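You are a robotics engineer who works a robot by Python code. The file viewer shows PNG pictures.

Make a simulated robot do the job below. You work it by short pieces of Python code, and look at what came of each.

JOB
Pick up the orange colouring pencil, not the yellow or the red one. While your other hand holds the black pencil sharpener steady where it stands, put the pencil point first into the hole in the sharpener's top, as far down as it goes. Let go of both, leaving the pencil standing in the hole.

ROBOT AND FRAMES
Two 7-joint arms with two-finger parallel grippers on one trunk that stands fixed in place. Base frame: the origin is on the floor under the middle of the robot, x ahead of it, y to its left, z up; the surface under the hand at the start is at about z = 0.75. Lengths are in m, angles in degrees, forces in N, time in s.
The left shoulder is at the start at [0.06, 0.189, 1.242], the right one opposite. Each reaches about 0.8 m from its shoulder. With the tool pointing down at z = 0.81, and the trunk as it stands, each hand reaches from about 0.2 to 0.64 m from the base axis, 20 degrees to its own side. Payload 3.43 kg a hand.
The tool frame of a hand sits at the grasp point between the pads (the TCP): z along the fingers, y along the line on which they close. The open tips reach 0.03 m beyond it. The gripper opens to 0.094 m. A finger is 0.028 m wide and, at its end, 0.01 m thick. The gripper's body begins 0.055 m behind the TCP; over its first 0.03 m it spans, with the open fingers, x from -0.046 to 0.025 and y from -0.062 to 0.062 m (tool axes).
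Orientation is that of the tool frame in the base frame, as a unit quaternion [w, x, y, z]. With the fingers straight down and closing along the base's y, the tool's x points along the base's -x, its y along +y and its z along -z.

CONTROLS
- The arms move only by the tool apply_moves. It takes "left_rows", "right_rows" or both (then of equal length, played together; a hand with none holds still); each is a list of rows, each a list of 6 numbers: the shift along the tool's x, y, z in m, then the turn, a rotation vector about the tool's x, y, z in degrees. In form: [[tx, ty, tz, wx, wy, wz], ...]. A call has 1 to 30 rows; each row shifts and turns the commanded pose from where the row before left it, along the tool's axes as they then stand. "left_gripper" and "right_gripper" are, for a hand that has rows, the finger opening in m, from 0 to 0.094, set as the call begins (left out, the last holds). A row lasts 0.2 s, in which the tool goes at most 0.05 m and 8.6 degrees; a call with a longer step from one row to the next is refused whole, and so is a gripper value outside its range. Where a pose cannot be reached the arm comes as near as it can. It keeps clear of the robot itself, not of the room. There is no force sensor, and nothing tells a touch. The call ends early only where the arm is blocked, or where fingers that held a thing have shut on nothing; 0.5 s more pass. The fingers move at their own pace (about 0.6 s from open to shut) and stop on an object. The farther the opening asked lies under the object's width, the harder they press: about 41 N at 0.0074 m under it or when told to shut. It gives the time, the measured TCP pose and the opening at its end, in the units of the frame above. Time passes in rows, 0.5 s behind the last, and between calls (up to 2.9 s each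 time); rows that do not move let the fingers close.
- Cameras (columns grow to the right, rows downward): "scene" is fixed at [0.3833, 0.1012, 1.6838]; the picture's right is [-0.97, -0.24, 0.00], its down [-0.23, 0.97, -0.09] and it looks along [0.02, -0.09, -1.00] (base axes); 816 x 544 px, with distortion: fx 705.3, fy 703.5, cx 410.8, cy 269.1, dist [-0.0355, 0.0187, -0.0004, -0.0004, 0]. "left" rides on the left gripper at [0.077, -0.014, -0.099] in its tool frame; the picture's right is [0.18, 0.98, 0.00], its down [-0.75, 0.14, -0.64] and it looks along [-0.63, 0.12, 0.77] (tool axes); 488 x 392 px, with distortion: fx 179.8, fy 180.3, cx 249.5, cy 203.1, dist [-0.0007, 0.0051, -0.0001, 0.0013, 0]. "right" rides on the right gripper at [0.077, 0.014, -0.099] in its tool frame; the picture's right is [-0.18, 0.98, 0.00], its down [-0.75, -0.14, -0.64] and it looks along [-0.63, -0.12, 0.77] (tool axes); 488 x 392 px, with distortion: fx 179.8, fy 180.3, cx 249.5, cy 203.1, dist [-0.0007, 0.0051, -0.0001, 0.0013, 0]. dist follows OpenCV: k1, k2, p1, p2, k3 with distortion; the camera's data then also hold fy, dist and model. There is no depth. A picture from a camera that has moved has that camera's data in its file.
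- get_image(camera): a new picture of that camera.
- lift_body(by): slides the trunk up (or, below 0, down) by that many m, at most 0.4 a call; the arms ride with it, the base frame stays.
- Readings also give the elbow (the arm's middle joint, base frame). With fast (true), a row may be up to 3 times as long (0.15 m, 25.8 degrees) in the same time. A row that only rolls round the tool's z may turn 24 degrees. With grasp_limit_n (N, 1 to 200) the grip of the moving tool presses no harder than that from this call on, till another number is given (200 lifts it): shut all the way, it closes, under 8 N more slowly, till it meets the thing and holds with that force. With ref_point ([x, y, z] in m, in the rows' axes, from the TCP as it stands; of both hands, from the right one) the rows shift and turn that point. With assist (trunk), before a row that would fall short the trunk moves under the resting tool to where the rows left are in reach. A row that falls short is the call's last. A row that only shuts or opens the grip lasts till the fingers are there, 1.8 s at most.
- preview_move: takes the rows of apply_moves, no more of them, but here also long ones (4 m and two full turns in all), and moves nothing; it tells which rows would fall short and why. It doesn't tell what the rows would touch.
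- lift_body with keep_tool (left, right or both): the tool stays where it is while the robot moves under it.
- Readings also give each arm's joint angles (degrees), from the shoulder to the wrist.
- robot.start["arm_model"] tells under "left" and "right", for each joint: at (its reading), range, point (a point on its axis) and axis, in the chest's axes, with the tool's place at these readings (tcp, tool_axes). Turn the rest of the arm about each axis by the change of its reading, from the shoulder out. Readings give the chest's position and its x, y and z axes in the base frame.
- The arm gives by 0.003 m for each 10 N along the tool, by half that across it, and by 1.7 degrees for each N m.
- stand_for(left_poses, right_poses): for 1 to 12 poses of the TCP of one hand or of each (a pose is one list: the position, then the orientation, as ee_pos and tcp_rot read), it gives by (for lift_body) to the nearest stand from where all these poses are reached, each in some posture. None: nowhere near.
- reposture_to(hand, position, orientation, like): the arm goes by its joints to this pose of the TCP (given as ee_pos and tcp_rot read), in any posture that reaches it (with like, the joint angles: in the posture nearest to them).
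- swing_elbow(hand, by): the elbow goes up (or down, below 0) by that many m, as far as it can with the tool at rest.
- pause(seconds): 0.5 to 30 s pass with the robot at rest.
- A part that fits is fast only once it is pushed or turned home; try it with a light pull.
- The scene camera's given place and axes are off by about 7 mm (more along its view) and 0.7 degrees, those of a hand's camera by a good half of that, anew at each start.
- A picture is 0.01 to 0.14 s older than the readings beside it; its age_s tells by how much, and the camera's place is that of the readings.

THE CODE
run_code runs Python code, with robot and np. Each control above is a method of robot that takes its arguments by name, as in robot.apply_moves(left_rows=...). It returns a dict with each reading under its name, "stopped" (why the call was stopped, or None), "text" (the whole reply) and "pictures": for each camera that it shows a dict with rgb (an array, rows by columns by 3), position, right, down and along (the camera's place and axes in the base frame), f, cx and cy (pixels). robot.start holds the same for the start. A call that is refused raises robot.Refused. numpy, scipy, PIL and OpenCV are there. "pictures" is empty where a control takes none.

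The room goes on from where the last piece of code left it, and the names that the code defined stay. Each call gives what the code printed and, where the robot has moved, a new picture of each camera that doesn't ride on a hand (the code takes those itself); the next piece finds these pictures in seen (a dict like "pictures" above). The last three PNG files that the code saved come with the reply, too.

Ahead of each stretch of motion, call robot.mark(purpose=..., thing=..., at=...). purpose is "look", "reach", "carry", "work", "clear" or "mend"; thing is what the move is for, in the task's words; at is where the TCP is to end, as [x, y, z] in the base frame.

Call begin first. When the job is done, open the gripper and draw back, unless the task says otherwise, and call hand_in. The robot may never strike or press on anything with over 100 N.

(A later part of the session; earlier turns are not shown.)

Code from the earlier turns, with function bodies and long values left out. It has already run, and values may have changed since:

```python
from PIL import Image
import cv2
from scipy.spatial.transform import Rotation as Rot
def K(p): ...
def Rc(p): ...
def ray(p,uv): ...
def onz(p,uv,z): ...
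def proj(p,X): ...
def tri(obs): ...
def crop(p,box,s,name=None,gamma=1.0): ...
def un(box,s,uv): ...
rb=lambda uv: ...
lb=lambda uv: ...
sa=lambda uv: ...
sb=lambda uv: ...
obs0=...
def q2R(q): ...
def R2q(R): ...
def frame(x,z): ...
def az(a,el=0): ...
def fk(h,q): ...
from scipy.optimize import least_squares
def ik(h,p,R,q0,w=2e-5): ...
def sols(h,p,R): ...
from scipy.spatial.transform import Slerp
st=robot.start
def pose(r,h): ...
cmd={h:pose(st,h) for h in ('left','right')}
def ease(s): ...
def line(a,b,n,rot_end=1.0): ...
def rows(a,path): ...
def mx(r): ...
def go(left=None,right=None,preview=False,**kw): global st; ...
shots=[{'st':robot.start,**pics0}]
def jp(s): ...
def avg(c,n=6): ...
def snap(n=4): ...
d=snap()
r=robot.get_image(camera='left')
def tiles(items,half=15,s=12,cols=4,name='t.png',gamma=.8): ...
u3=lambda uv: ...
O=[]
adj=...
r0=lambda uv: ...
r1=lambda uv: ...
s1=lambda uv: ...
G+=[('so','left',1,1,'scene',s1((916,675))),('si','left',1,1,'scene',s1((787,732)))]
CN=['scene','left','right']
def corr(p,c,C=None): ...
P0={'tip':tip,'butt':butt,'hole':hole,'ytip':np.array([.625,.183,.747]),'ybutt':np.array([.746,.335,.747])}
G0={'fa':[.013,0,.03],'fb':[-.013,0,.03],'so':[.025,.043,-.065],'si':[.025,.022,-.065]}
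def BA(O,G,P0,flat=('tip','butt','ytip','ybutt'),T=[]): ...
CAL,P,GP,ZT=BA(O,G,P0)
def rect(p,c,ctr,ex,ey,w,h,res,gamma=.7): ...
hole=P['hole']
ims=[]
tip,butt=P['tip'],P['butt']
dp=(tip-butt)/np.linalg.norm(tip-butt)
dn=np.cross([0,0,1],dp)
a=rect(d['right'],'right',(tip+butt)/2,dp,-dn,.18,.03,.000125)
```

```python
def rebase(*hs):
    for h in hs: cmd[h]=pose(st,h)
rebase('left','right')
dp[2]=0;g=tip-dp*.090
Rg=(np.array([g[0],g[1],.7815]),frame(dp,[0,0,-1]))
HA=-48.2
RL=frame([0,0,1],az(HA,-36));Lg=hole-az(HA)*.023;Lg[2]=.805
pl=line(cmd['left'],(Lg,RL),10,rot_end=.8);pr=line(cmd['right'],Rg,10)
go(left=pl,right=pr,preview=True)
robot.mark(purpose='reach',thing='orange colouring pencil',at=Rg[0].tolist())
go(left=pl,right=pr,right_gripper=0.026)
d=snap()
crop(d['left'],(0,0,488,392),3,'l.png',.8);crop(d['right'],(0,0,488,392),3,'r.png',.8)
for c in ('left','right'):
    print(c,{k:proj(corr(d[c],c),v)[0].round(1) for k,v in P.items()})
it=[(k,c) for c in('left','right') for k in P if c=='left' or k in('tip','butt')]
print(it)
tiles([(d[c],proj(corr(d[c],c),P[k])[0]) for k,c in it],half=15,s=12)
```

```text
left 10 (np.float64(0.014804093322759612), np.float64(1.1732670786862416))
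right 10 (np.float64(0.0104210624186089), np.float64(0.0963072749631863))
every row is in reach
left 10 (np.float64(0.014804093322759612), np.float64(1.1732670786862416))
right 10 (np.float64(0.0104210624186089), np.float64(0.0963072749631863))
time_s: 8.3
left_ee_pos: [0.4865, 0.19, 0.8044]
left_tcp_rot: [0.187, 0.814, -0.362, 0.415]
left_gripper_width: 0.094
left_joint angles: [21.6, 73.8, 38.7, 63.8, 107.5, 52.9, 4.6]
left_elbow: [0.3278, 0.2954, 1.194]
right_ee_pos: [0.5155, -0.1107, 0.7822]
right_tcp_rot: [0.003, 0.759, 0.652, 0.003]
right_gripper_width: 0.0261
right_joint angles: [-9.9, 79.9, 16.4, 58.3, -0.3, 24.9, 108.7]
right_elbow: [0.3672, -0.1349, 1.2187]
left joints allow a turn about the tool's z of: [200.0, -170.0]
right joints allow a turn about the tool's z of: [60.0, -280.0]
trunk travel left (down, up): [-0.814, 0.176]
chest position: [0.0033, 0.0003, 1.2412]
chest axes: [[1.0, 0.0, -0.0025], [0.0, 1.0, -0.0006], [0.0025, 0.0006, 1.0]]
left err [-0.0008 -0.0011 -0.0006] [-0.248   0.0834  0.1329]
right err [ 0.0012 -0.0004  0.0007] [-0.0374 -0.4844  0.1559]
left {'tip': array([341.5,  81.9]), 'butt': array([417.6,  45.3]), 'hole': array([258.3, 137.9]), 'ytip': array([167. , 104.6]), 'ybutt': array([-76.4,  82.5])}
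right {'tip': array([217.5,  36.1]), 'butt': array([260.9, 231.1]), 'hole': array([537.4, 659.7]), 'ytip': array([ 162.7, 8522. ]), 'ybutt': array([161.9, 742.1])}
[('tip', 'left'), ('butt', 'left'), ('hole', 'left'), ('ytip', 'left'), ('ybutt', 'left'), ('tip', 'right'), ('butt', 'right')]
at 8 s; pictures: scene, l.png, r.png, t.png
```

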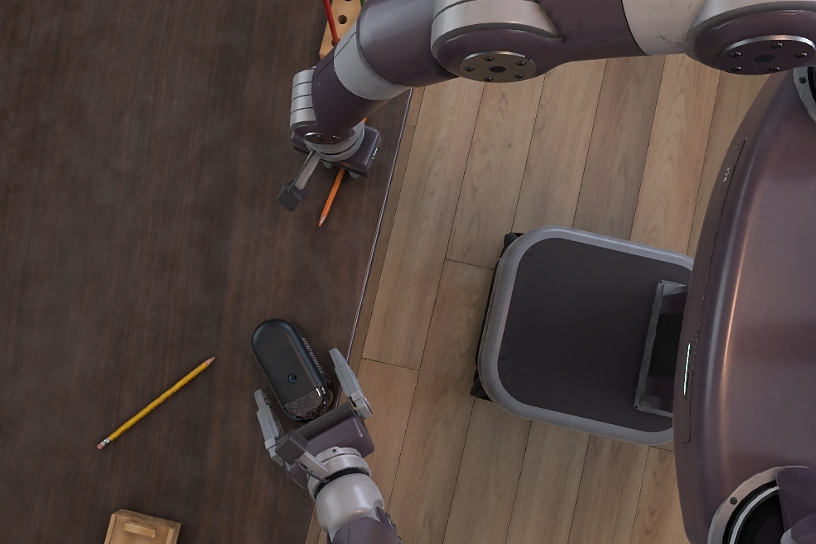

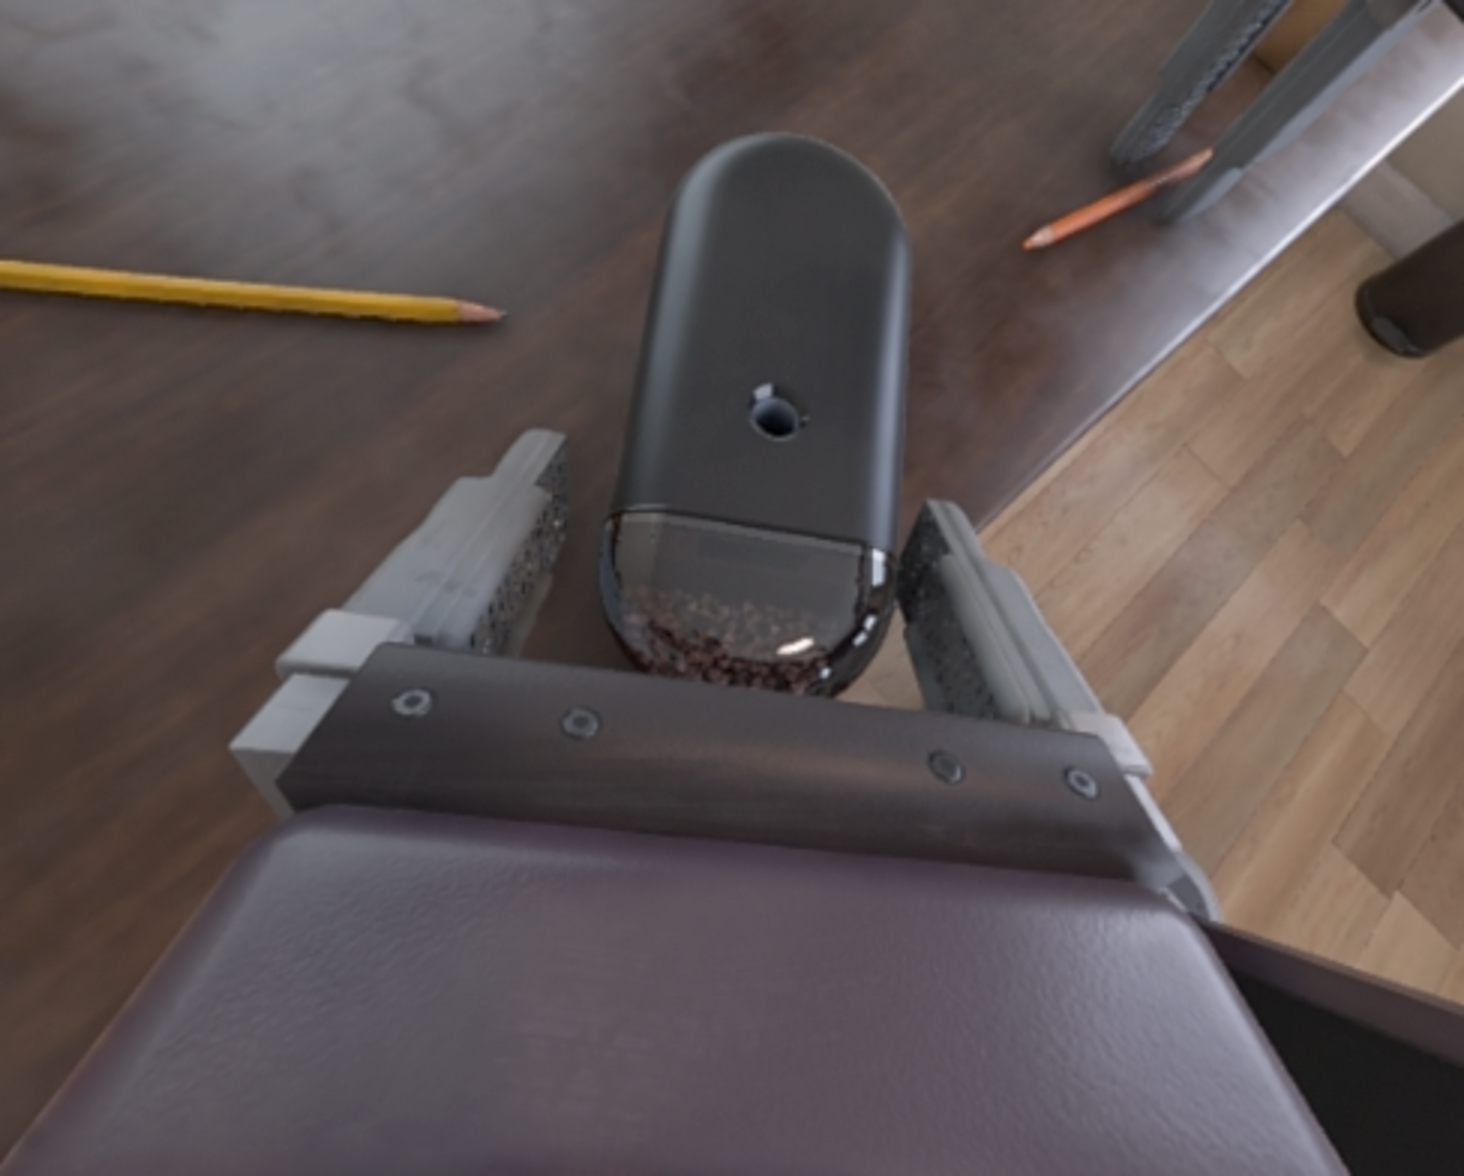

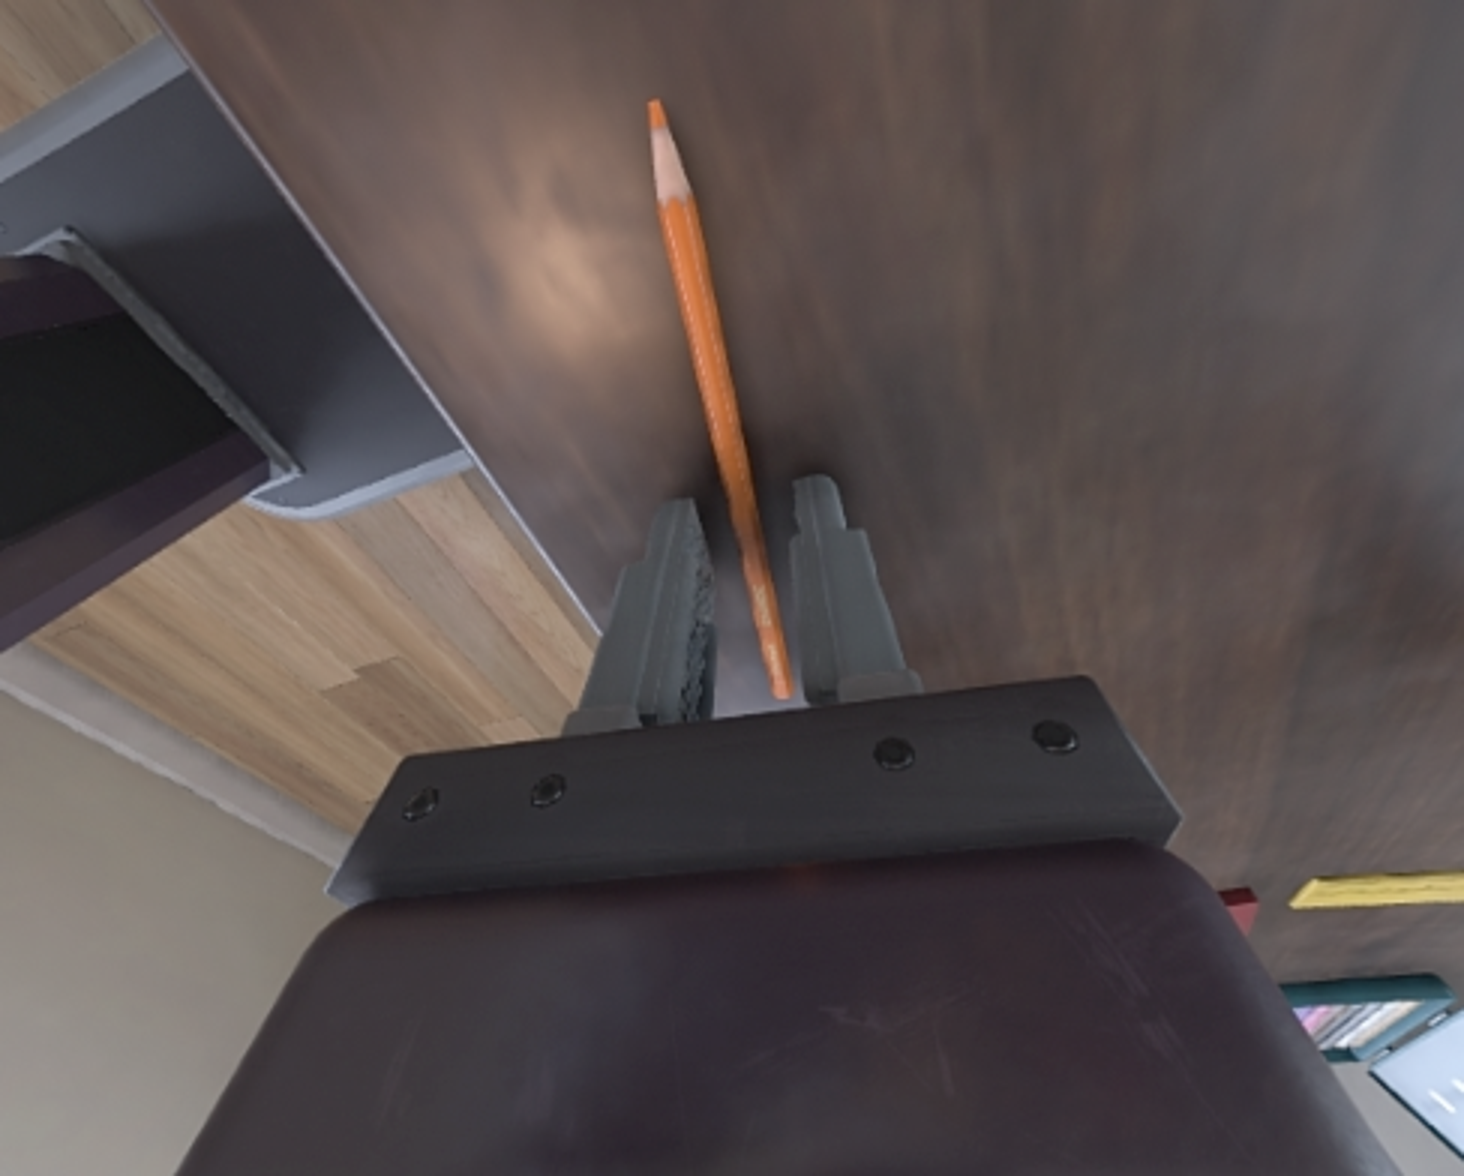

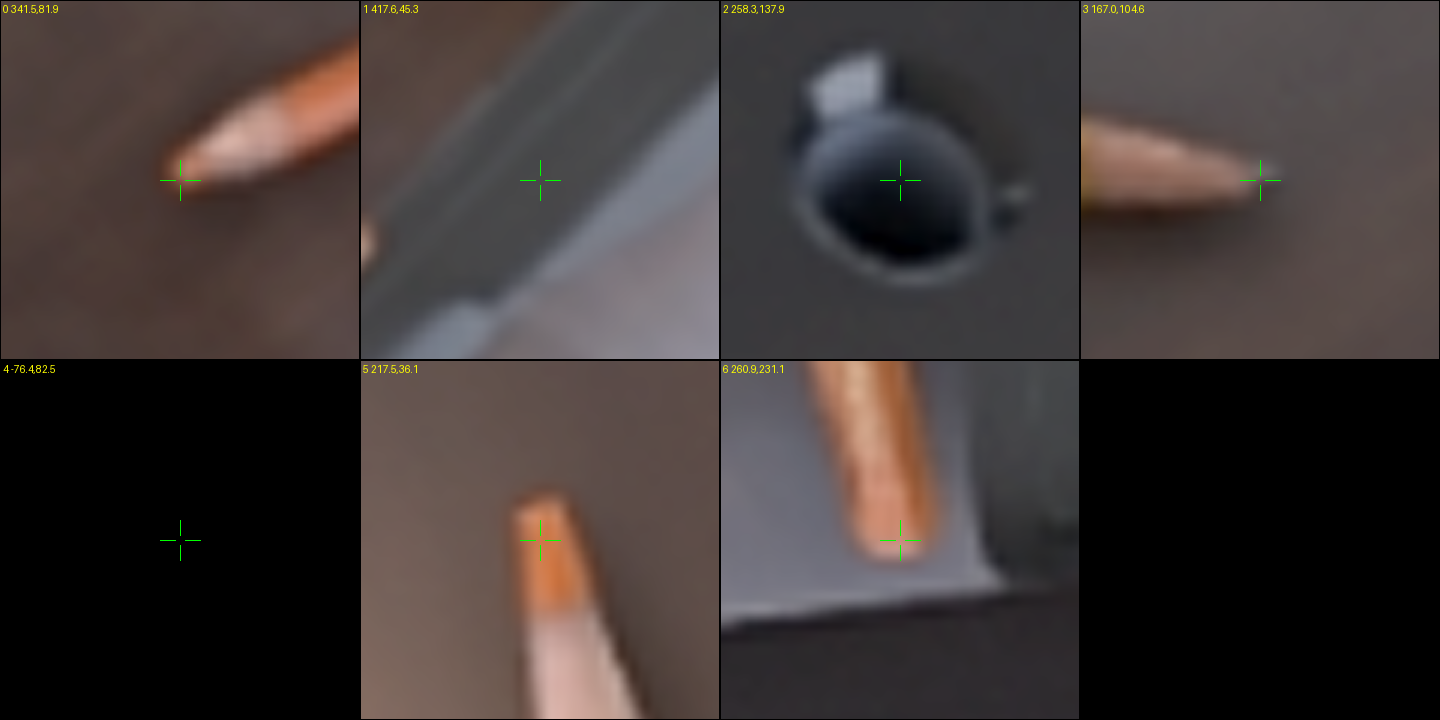

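```python
def addo(k,i,c,base,t): O.append([k,i,c,np.array(base)+np.array(t)/12])
addo('tip',2,'left',(341.5,81.9),(-8,2));addo('hole',2,'left',(258.3,137.9),(4,-9));addo('ytip',2,'left',(167.0,104.6),(4,-2))
addo('tip',2,'right',(217.5,36.1),(-1,-40));addo('butt',2,'right',(260.9,231.1),(-6,-6))
for o in O:
    if o[:3]==['butt',1,'right']: o[3]=np.array([255.7,196.2])
CAL,P,GP,ZT=BA(O,G,P)
for h,ks in (('right',('tip','butt')),('left',('hole',))):
    p,R=pose(st,h);print([R.T@(P[k]-p) for k in ks])
crop(d['left'],(340,10,440,90),12,'l.png',.7)
p,R=pose(st,'left');ey=R[:,1].copy();ey[2]=0;ey/=np.linalg.norm(ey);eb=np.cross(ey,[0,0,1]);print(ey,eb)
ims=[]
for c,z in (('left',P['hole'][2]),('left',.83),('scene',.83)):
    a=rect(d[c],c,[p[0],p[1],z],ey,eb,.1,.22,.0002)
    for k in range(0,500,50):a[:,k]=a[:,k]*.6+np.array([0,100,0])
    ims.append(a[:800])
Image.fromarray(np.hstack(ims)).save('t.png')
```

```text
tip 0 scene [-0.36 -0.21]
tip 0 left [-0.67  0.05]
tip 0 right [-0.31 -0.05]
butt 0 scene [0.5  0.19]
butt 0 left [-0.06  0.09]
butt 0 right [-0.    0.05]
hole 0 scene [-0.05  0.21]
hole 0 left [-0.22 -0.15]
hole 0 right [0.03 0.38]
ytip 0 scene [ 0.08 -0.44]
ytip 0 left [0.06 0.03]
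ytip 0 right [0.41 0.12]
ybutt 0 scene [-0.09  0.23]
ybutt 0 left [ 0.11 -0.01]
ybutt 0 right [-0.22  0.04]
tip 1 left [-0.66  0.12]
butt 1 left [0.39 0.31]
hole 1 left [ 0.33 -0.2 ]
ytip 1 left [0.24 0.02]
ybutt 1 left [ 0.15 -0.02]
tip 1 right [-0.26 -1.97]
butt 1 right [ 0.62 -0.33]
tip 2 left [ 0.19 -0.11]
hole 2 left [-0.08  0.16]
ytip 2 left [-0.23  0.04]
tip 2 right [-0.04  0.18]
butt 2 right [0.17 0.09]
fa right -1 0 right [1.63 0.13]
fa right 1 0 right [-0.42  0.36]
fb right -1 0 right [1.42 0.03]
fb right 1 0 right [-0.39 -1.4 ]
fa right -1 1 right [-0.13 -0.18]
fa right 1 1 right [0.48 0.01]
fb right -1 1 right [-0.33 -0.09]
fa left -1 1 left [-0.34 -0.07]
fa left 1 1 left [ 0.25 -0.38]
fb left -1 1 left [-0.37  0.8 ]
fb left 1 1 left [ 0.17 -0.45]
fa left -1 1 scene [ 0.33 -0.19]
fa left 1 1 scene [-0.52 -0.11]
fb left -1 1 scene [0.15 0.71]
so left -1 1 left [0.39 0.21]
si left -1 1 left [ 0.04 -0.03]
si left 1 1 left [-0.14 -0.2 ]
so left 1 1 left [-0.08  0.01]
so right -1 1 right [-0.25  0.22]
si right -1 1 right [-0.19  0.17]
si right 1 1 right [-0.02  0.19]
so right 1 1 right [ 0.19 -0.29]
so left 1 1 scene [ 0.01 -0.32]
si left 1 1 scene [ 0.02 -0.4 ]
cost 31.493385981938946 129
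({'scene': array([ 0.0069, -0.0075,  0.0067, -0.0022,  0.0024,  0.0115]), 'left': array([ 0.0016,  0.0031, -0.0014, -0.0065, -0.0021, -0.0061]), 'right': array([ 0.0015, -0.0002, -0.0043,  0.0011, -0.0091,  0.0023])}, {'tip': array([ 0.5284, -0.0208,  0.7526]), 'butt': array([ 0.5035, -0.1787,  0.7529]), 'hole': array([0.5025, 0.174 , 0.8378]), 'ytip': array([0.6202, 0.1773, 0.7527]), 'ybutt': array([0.7397, 0.3267, 0.7529])}, {'fa': array([0.0135, 0.001 , 0.0296]), 'fb': array([-0.0136,  0.001 ,  0.0296]), 'so': array([ 0.0235,  0.04  , -0.0642]), 'si': array([ 0.0235,  0.022 , -0.0643])}, np.float64(0.7491547745416755))
sd ({'scene': array([0.0032, 0.0038, 0.0023, 0.004 , 0.0038, 0.0024]), 'left': array([0.0002, 0.0005, 0.0008, 0.0014, 0.0011, 0.0015]), 'right': array([0.0003, 0.0005, 0.0008, 0.002 , 0.0017, 0.0017])}, {'tip': array([0.0003, 0.0004, 0.0008]), 'butt': array([0.0004, 0.0006, 0.0009]), 'hole': array([0.0004, 0.0004, 0.0008]), 'ytip': array([0.0007, 0.0005, 0.0009]), 'ybutt': array([0.0011, 0.0007, 0.0009])}, {'fa': array([0.0003, 0.0002, 0.0006]), 'fb': array([0.0003, 0.0003, 0.0006]), 'so': array([0.0008, 0.0006, 0.0009]), 'si': array([0.0009, 0.0004, 0.001 ])}, np.float64(0.0008381210038990324))
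[array([ 0.0908, -0.001 ,  0.0297]), array([-0.0691, -0.0018,  0.0293])]
[array([ 0.0403, -0.0011, -0.0012])]
[-0.7439 -0.6683  0.    ] [-0.6683  0.7439  0.    ]
at 8 s; pictures: l.png, t.png
```

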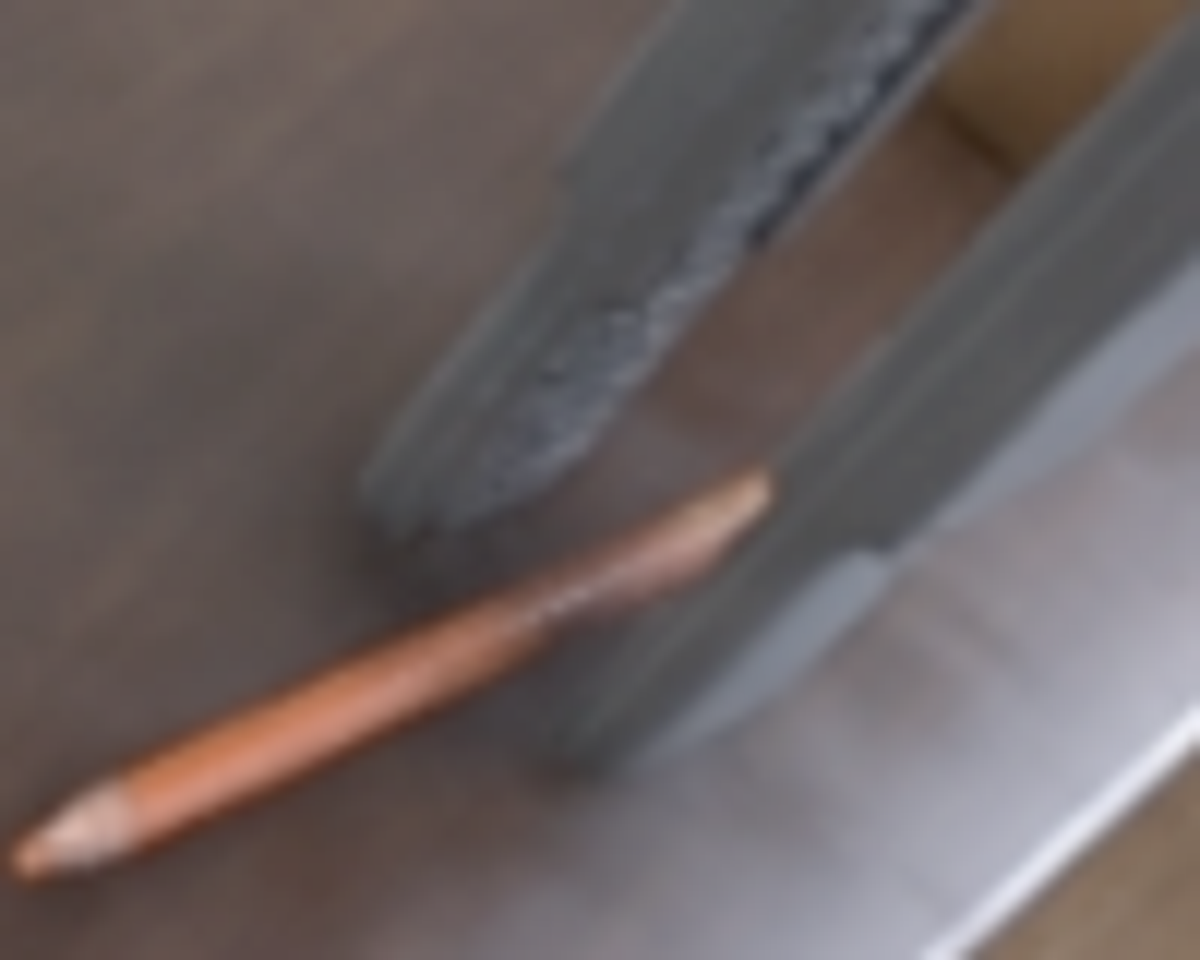

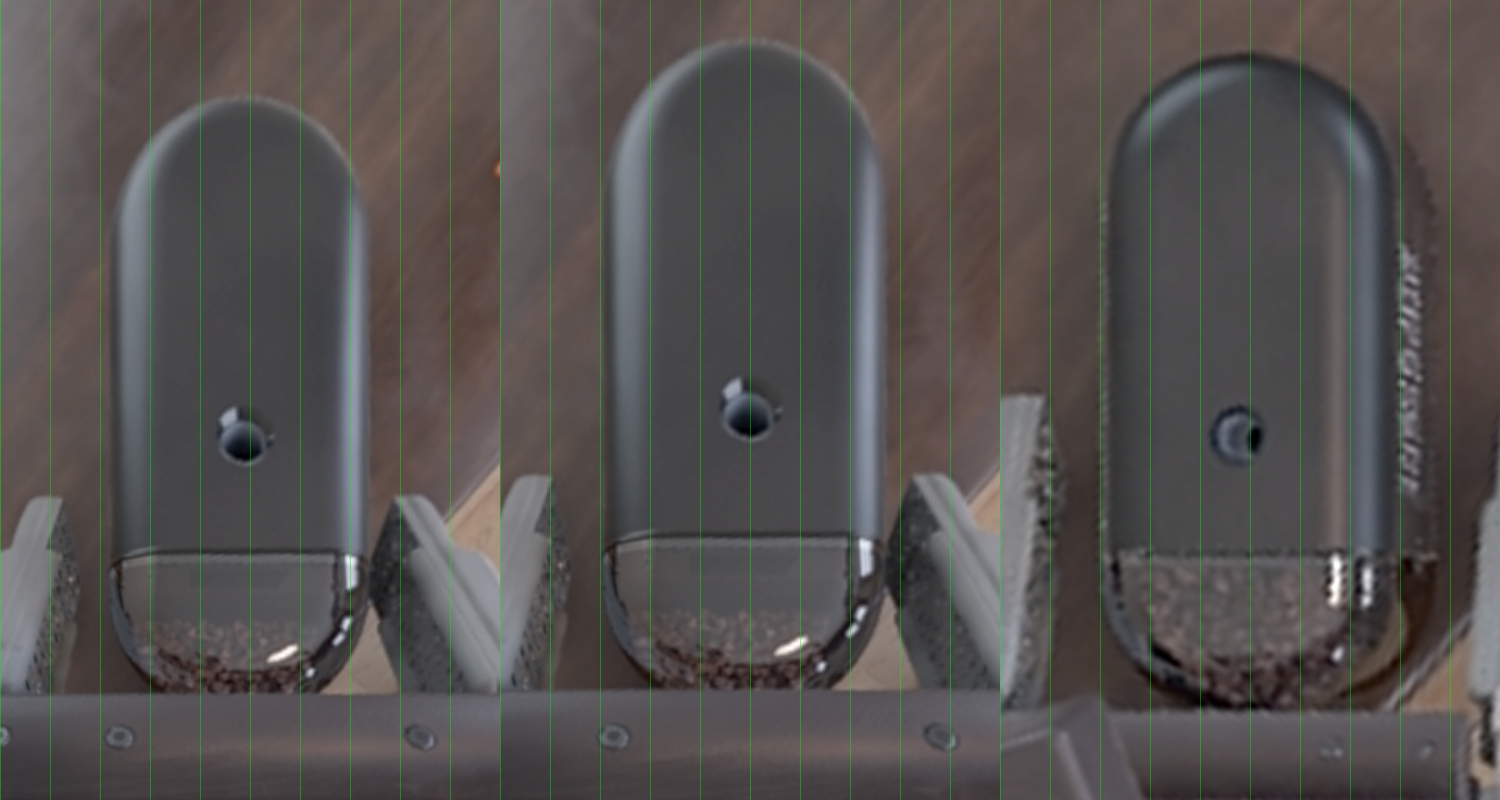

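```python
rebase('left','right')
p,R=cmd['right'];tg=(p+R@[0,-.0012,.0026],R)
pL,RL_=cmd['left'];tl=(pL+RL_@[0,-.001,0],RL_)
robot.mark(purpose='reach',thing='orange colouring pencil',at=tg[0].tolist())
go(right=line(cmd['right'],tg,2),left=line(cmd['left'],tl,2))
go(right=[tg],right_gripper=0.0,grasp_limit_n=20)
d=snap()
crop(d['right'],(120,0,370,260),4,'r.png',.8);crop(d['left'],(340,10,440,90),12,'l.png',.7)
```

```text
left 2 (np.float64(0.0005000000000000222), np.float64(1.0223746776937538e-14))
right 2 (np.float64(0.0014317821063276773), np.float64(5.050270419996805e-15))
time_s: 8.9
left_ee_pos: [0.4879, 0.1898, 0.8031]
left_tcp_rot: [0.187, 0.814, -0.362, 0.415]
left_gripper_width: 0.094
left_joint angles: [21.7, 73.9, 38.5, 63.7, 107.3, 52.9, 4.8]
left_elbow: [0.3291, 0.2935, 1.1905]
right_ee_pos: [0.5136, -0.1097, 0.7797]
right_tcp_rot: [0.003, 0.759, 0.652, 0.003]
right_gripper_width: 0.0258
right_joint angles: [-9.9, 80.1, 16.5, 58.2, -0.3, 24.7, 108.8]
right_elbow: [0.3677, -0.1344, 1.2167]
left joints allow a turn about the tool's z of: [200.0, -170.0]
right joints allow a turn about the tool's z of: [60.0, -280.0]
trunk travel left (down, up): [-0.814, 0.176]
chest position: [0.0032, 0.0003, 1.2412]
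chest axes: [[1.0, 0.0, -0.0023], [0.0, 1.0, -0.0006], [0.0023, 0.0006, 1.0]]
left err [ 0.0007 -0.0009 -0.0013] [0. 0. 0.]
right err [-0.0007  0.0008  0.0001] [ 0. -0. -0.]
right 1 (np.float64(0.0), np.float64(5.050270419996805e-15))
time_s: 10.3
left_ee_pos: [0.4878, 0.1898, 0.8031]
left_tcp_rot: [0.187, 0.814, -0.362, 0.415]
left_gripper_width: 0.094
left_joint angles: [21.7, 73.9, 38.5, 63.7, 107.3, 52.9, 4.8]
left_elbow: [0.3291, 0.2935, 1.1905]
right_ee_pos: [0.5139, -0.11, 0.7795]
right_tcp_rot: [0.0, 0.759, 0.651, 0.0]
right_gripper_width: 0.0061
right_joint angles: [-9.9, 80.5, 16.1, 57.7, -0.2, 25.6, 108.8]
right_elbow: [0.3649, -0.1373, 1.2153]
right joints allow a turn about the tool's z of: [60.0, -280.0]
trunk travel left (down, up): [-0.814, 0.176]
chest position: [0.003, 0.0003, 1.2412]
chest axes: [[1.0, -0.0001, -0.0022], [0.0001, 1.0, -0.0006], [0.0022, 0.0006, 1.0]]
right err [-0.0004  0.0005 -0.0001] [ 0.0371  0.4845 -0.0869]
at 10 s; pictures: scene, r.png, l.png
```

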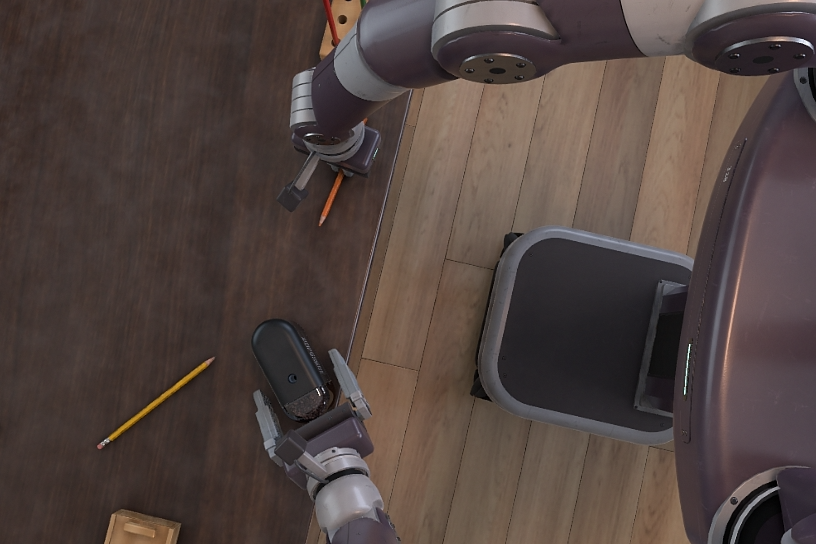

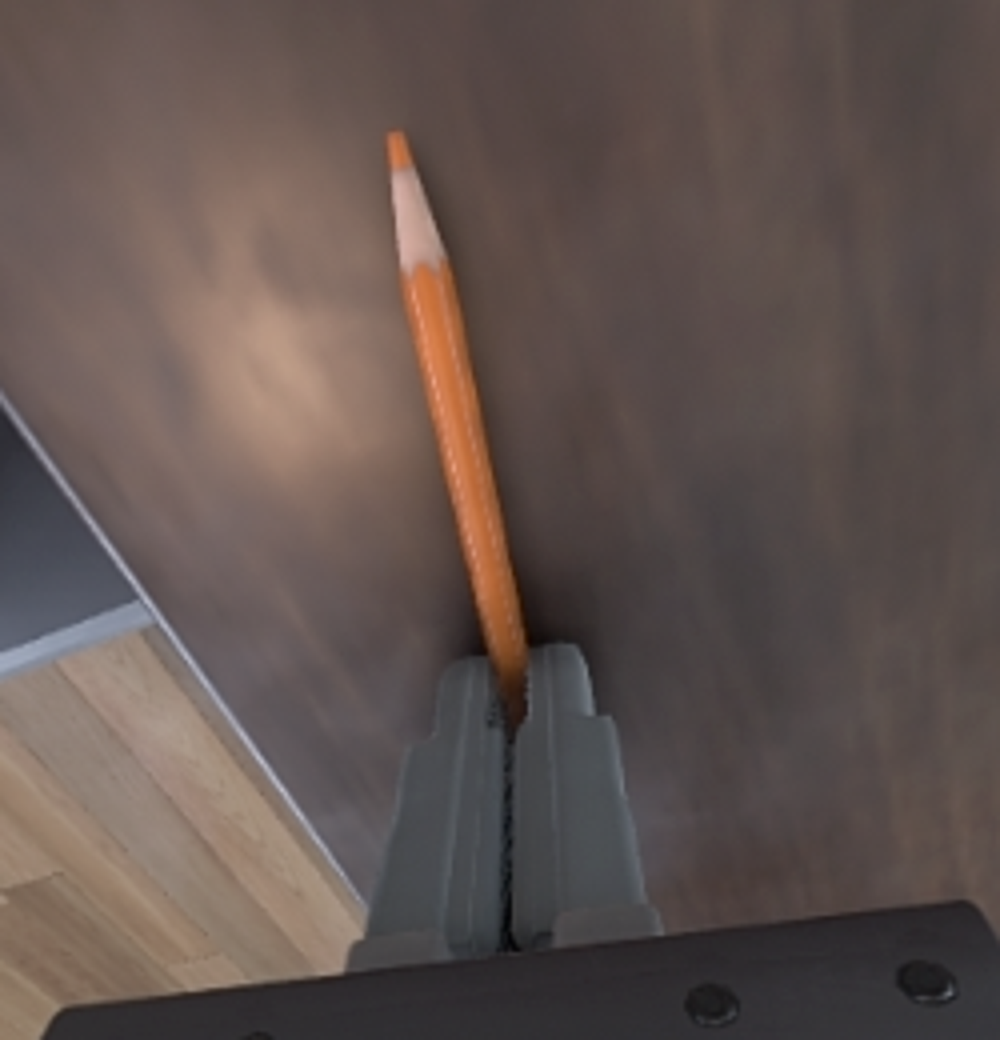

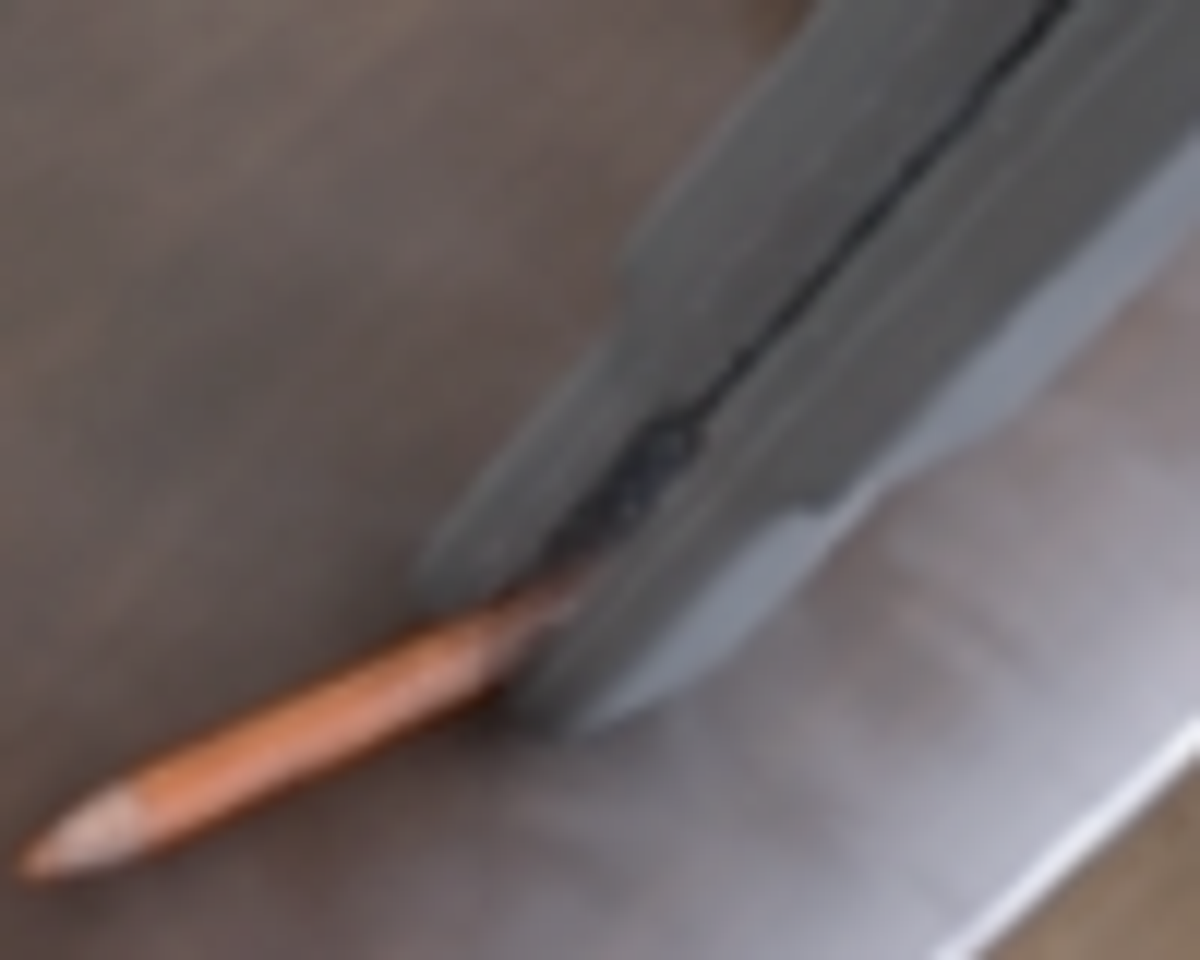

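```python
rebase('left','right')
p0,R0=cmd['right'];tipT=R0.T@(P['tip']-p0);buttT=R0.T@(P['butt']-p0);tipT[1]=buttT[1]=0;print(tipT,buttT)
hole=P['hole'];PHI=60
R1=frame([0,0,-1],az(PHI));p1=hole+[0,0,.018]-R1@tipT;print(p1)
qa=np.array(st['right_joint angles']);qa,_=ik('right',p0,R0,qa);qb,e=ik('right',p1,R1,np.array([-27,75,23,71,-33,-79,4.]));print(qb,e)
def trap(s,a=.2):
    v=1/(1-a)
    s=min(max(s,0),1)
    return v*s*s/(2*a) if s<a else (1-v*(1-s)**2/(2*a) if s>1-a else v*(s-a/2))
n=30
def bez(pts,s):
    pts=[np.array(x) for x in pts]
    while len(pts)>1: pts=[a+(b-a)*s for a,b in zip(pts,pts[1:])]
    return pts[0]
ctrl=[p0,p0+[0,0,.15],p1-az(75)*.13+[0,0,.02],p1]
def mk(mode):
    sl=Slerp([0,1],Rot.from_matrix([R0,R1]));out=[]
    for i in range(1,n+1):
        s=i/n;u=trap((s-.07)/.85,.15)
        R=sl(u).as_matrix() if mode==0 else fk('right',qa+(qb-qa)*u)[1]
        R=Rot.from_matrix(R).as_matrix()
        out.append((bez(ctrl,trap(s,.22)),R))
    out[-1]=(p1,R1);return out
for mode in (0,1):
    pr=mk(mode);q=qa
    for i,(p,R) in enumerate(pr):
        q,e=ik('right',p,R,q)
        if i%3==2:print(np.round(q),round(e,4),p.round(3),(p+R@tipT).round(3),(p+R@buttT).round(3),(p+R@[.09,.014,-.11]).round(3),(p+R@[0,0,-.2]).round(3))
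    go(right=pr,preview=True)
```

```text
[0.0904 0.     0.0269] [-0.0695  0.      0.0266]
[0.4891 0.1507 0.9462]
[-26.5448  76.5497  25.6186  72.079  -33.59   -85.1309   3.2632] 9.058432297097636e-07
[-10.  78.  17.  60.  -1.  25. 109.] 0.0 [ 0.514 -0.11   0.792] [ 0.527 -0.02   0.765] [ 0.504 -0.179  0.766] [ 0.539 -0.022  0.902] [ 0.512 -0.109  0.992]
[-13.  63.  31.  66. -24.  12. 124.] 0.0 [ 0.512 -0.105  0.827] [ 0.514 -0.016  0.796] [ 0.519 -0.175  0.805] [ 0.503 -0.009  0.933] [ 0.475 -0.096  1.024]
[-17.  32.  88.  31. -63.  11. 150.] 0.0 [ 0.506 -0.088  0.87 ] [ 0.493 -0.004  0.829] [ 0.536 -0.155  0.859] [0.444 0.007 0.957] [ 0.416 -0.079  1.048]
[-23.  22.  95.  32. -99.  15. 172.] 0.0276 [ 0.497 -0.061  0.903] [0.475 0.013 0.85 ] [ 0.546 -0.117  0.909] [0.392 0.016 0.959] [ 0.363 -0.068  1.051]
[ -30.   20.   95.   34. -112.   22.  172.] 0.0624 [ 0.489 -0.027  0.927] [0.463 0.036 0.861] [ 0.547 -0.066  0.951] [0.355 0.021 0.944] [ 0.326 -0.064  1.036]
[ -38.   22.   95.   34. -128.   34.  172.] 0.0863 [0.482 0.014 0.942] [0.46  0.063 0.864] [ 0.539 -0.006  0.985] [0.341 0.022 0.92 ] [ 0.31  -0.062  1.011]
[ -42.   33.   95.   29. -151.   52.  172.] 0.0929 [0.479 0.059 0.95 ] [0.467 0.096 0.864] [0.525 0.059 1.008] [0.352 0.026 0.893] [ 0.32  -0.058  0.984]
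[ -43.   47.   95.   12. -164.   55.  172.] 0.0896 [0.481 0.107 0.951] [0.485 0.133 0.86 ] [0.508 0.123 1.018] [0.388 0.036 0.869] [ 0.355 -0.049  0.959]
[ -46.   53.   95.    2. -164.   55.  171.] 0.1015 [0.486 0.14  0.948] [0.5   0.163 0.857] [0.5   0.163 1.017] [0.418 0.052 0.858] [ 0.386 -0.033  0.948]
[ -47.   53.   95.    2. -164.   55.  171.] 0.0996 [0.489 0.151 0.946] [0.503 0.174 0.856] [0.502 0.174 1.016] [0.422 0.062 0.856] [ 0.389 -0.023  0.946]
right 30 (np.float64(0.015955570910634348), np.float64(7.61358225362741))
right hand would fall short: row 11, 12, 13, 14, 15, 16, 17, 18, 19, 20, 21, 22, 23, 24, 25, 26 (row 11: joint 3, 7 at its end (1 is at the shoulder); short by 0.014 m and 8.0 degrees; another posture of the arm reaches the last pose; with assist the robot looks for a place from which the rows are in reach)
[-10.  78.  17.  60.  -0.  25. 108.] 0.0 [ 0.514 -0.11   0.792] [ 0.527 -0.02   0.765] [ 0.504 -0.179  0.766] [ 0.539 -0.023  0.903] [ 0.512 -0.11   0.992]
[-11.  67.  23.  71.  -4.  12.  99.] 0.0 [ 0.512 -0.105  0.827] [ 0.507 -0.014  0.801] [ 0.522 -0.174  0.801] [ 0.501 -0.015  0.938] [ 0.483 -0.108  1.025]
[-13.  58.  23.  88.  -2. -10.  78.] 0.0 [ 0.506 -0.088  0.87 ] [ 0.475 -0.005  0.837] [ 0.545 -0.148  0.851] [ 0.439 -0.011  0.97 ] [ 0.436 -0.105  1.057]
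[-15.  50.  29.  96.  -8. -28.  64.] 0.0 [ 0.497 -0.061  0.903] [0.449 0.006 0.857] [ 0.559 -0.103  0.898] [ 0.387 -0.013  0.979] [ 0.395 -0.102  1.07 ]
[-16.  47.  34.  99. -14. -45.  49.] 0.0 [ 0.489 -0.027  0.927] [0.435 0.021 0.865] [ 0.559 -0.046  0.941] [ 0.353 -0.017  0.969] [ 0.365 -0.099  1.066]
[-18.  49.  37.  97. -20. -61.  34.] 0.0 [0.482 0.014 0.942] [0.437 0.044 0.865] [0.548 0.016 0.976] [ 0.343 -0.017  0.945] [ 0.35  -0.092  1.048]
[-20.  54.  39.  90. -26. -73.  20.] 0.0 [0.479 0.059 0.95 ] [0.453 0.079 0.861] [0.529 0.077 1.002] [ 0.357 -0.005  0.913] [ 0.351 -0.079  1.017]
[-23.  64.  37.  78. -33. -82.   8.] 0.0 [0.481 0.107 0.951] [0.48  0.126 0.859] [0.508 0.13  1.016] [0.392 0.022 0.878] [ 0.368 -0.057  0.976]
[-25.  72.  34.  68. -35. -85.   4.] 0.0 [0.486 0.14  0.948] [0.499 0.163 0.857] [0.5   0.163 1.017] [0.419 0.051 0.858] [ 0.386 -0.033  0.948]
[-27.  73.  33.  66. -34. -84.   4.] 0.0 [0.489 0.151 0.946] [0.503 0.174 0.856] [0.502 0.174 1.016] [0.422 0.062 0.856] [ 0.389 -0.023  0.946]
right 30 (np.float64(0.015955570910634348), np.float64(8.31065749635295))
every row is in reach
at 10 s; pictures: scene
```

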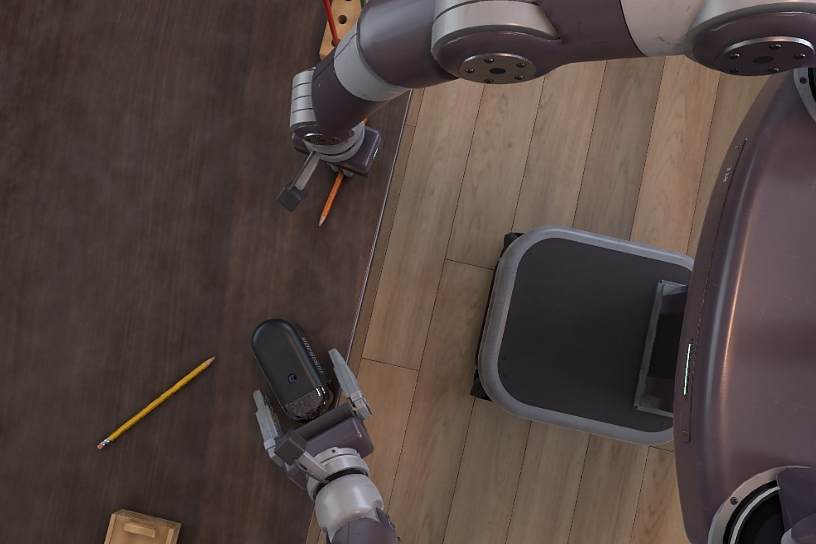

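```python
pr=mk(1)
robot.mark(purpose='carry',thing='orange colouring pencil',at=p1.tolist())
go(right=pr,left=[cmd['left']]*30,left_gripper=0.0,grasp_limit_n=20)
d=snap()
crop(d['left'],(0,0,488,392),3,'l.png',.8);crop(d['right'],(0,0,488,392),3,'r.png',.8)
p,R=pose(st,'right');tw=p+R@tipT
tiles([(d[c],proj(corr(d[c],c),X)[0]) for X in (tw,hole) for c in CN],half=18,s=12,cols=3)
```

```text
left 30 (np.float64(0.0), np.float64(0.0))
right 30 (np.float64(0.015955570910634348), np.float64(8.31065749635295))
time_s: 16.8
left_ee_pos: [0.4867, 0.1925, 0.8031]
left_tcp_rot: [0.186, 0.813, -0.364, 0.414]
left_gripper_width: 0.063
left_joint angles: [21.7, 73.2, 38.8, 64.1, 107.4, 52.7, 4.4]
left_elbow: [0.327, 0.2961, 1.1949]
right_ee_pos: [0.4884, 0.1504, 0.9453]
right_tcp_rot: [0.613, -0.352, 0.613, 0.353]
right_gripper_width: 0.0061
right_joint angles: [-26.5, 60.0, 70.7, 28.9, -35.1, -73.2, 11.6]
right_elbow: [0.2669, -0.0875, 1.1899]
left joints allow a turn about the tool's z of: [200.0, -170.0]
right joints allow a turn about the tool's z of: [160.0, -190.0]
trunk travel left (down, up): [-0.814, 0.176]
chest position: [0.0027, 0.0019, 1.239]
chest axes: [[1.0, 0.0, -0.0019], [0.0, 1.0, -0.0012], [0.0019, 0.0012, 1.0]]
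left err [-0.0011  0.0027  0.    ] [ 0.2084 -0.0386 -0.2019]
right err [-0.0007 -0.0003 -0.0009] [ 0.0702  0.0405 -0.1987]
at 17 s; pictures: scene, l.png, r.png, t.png
```

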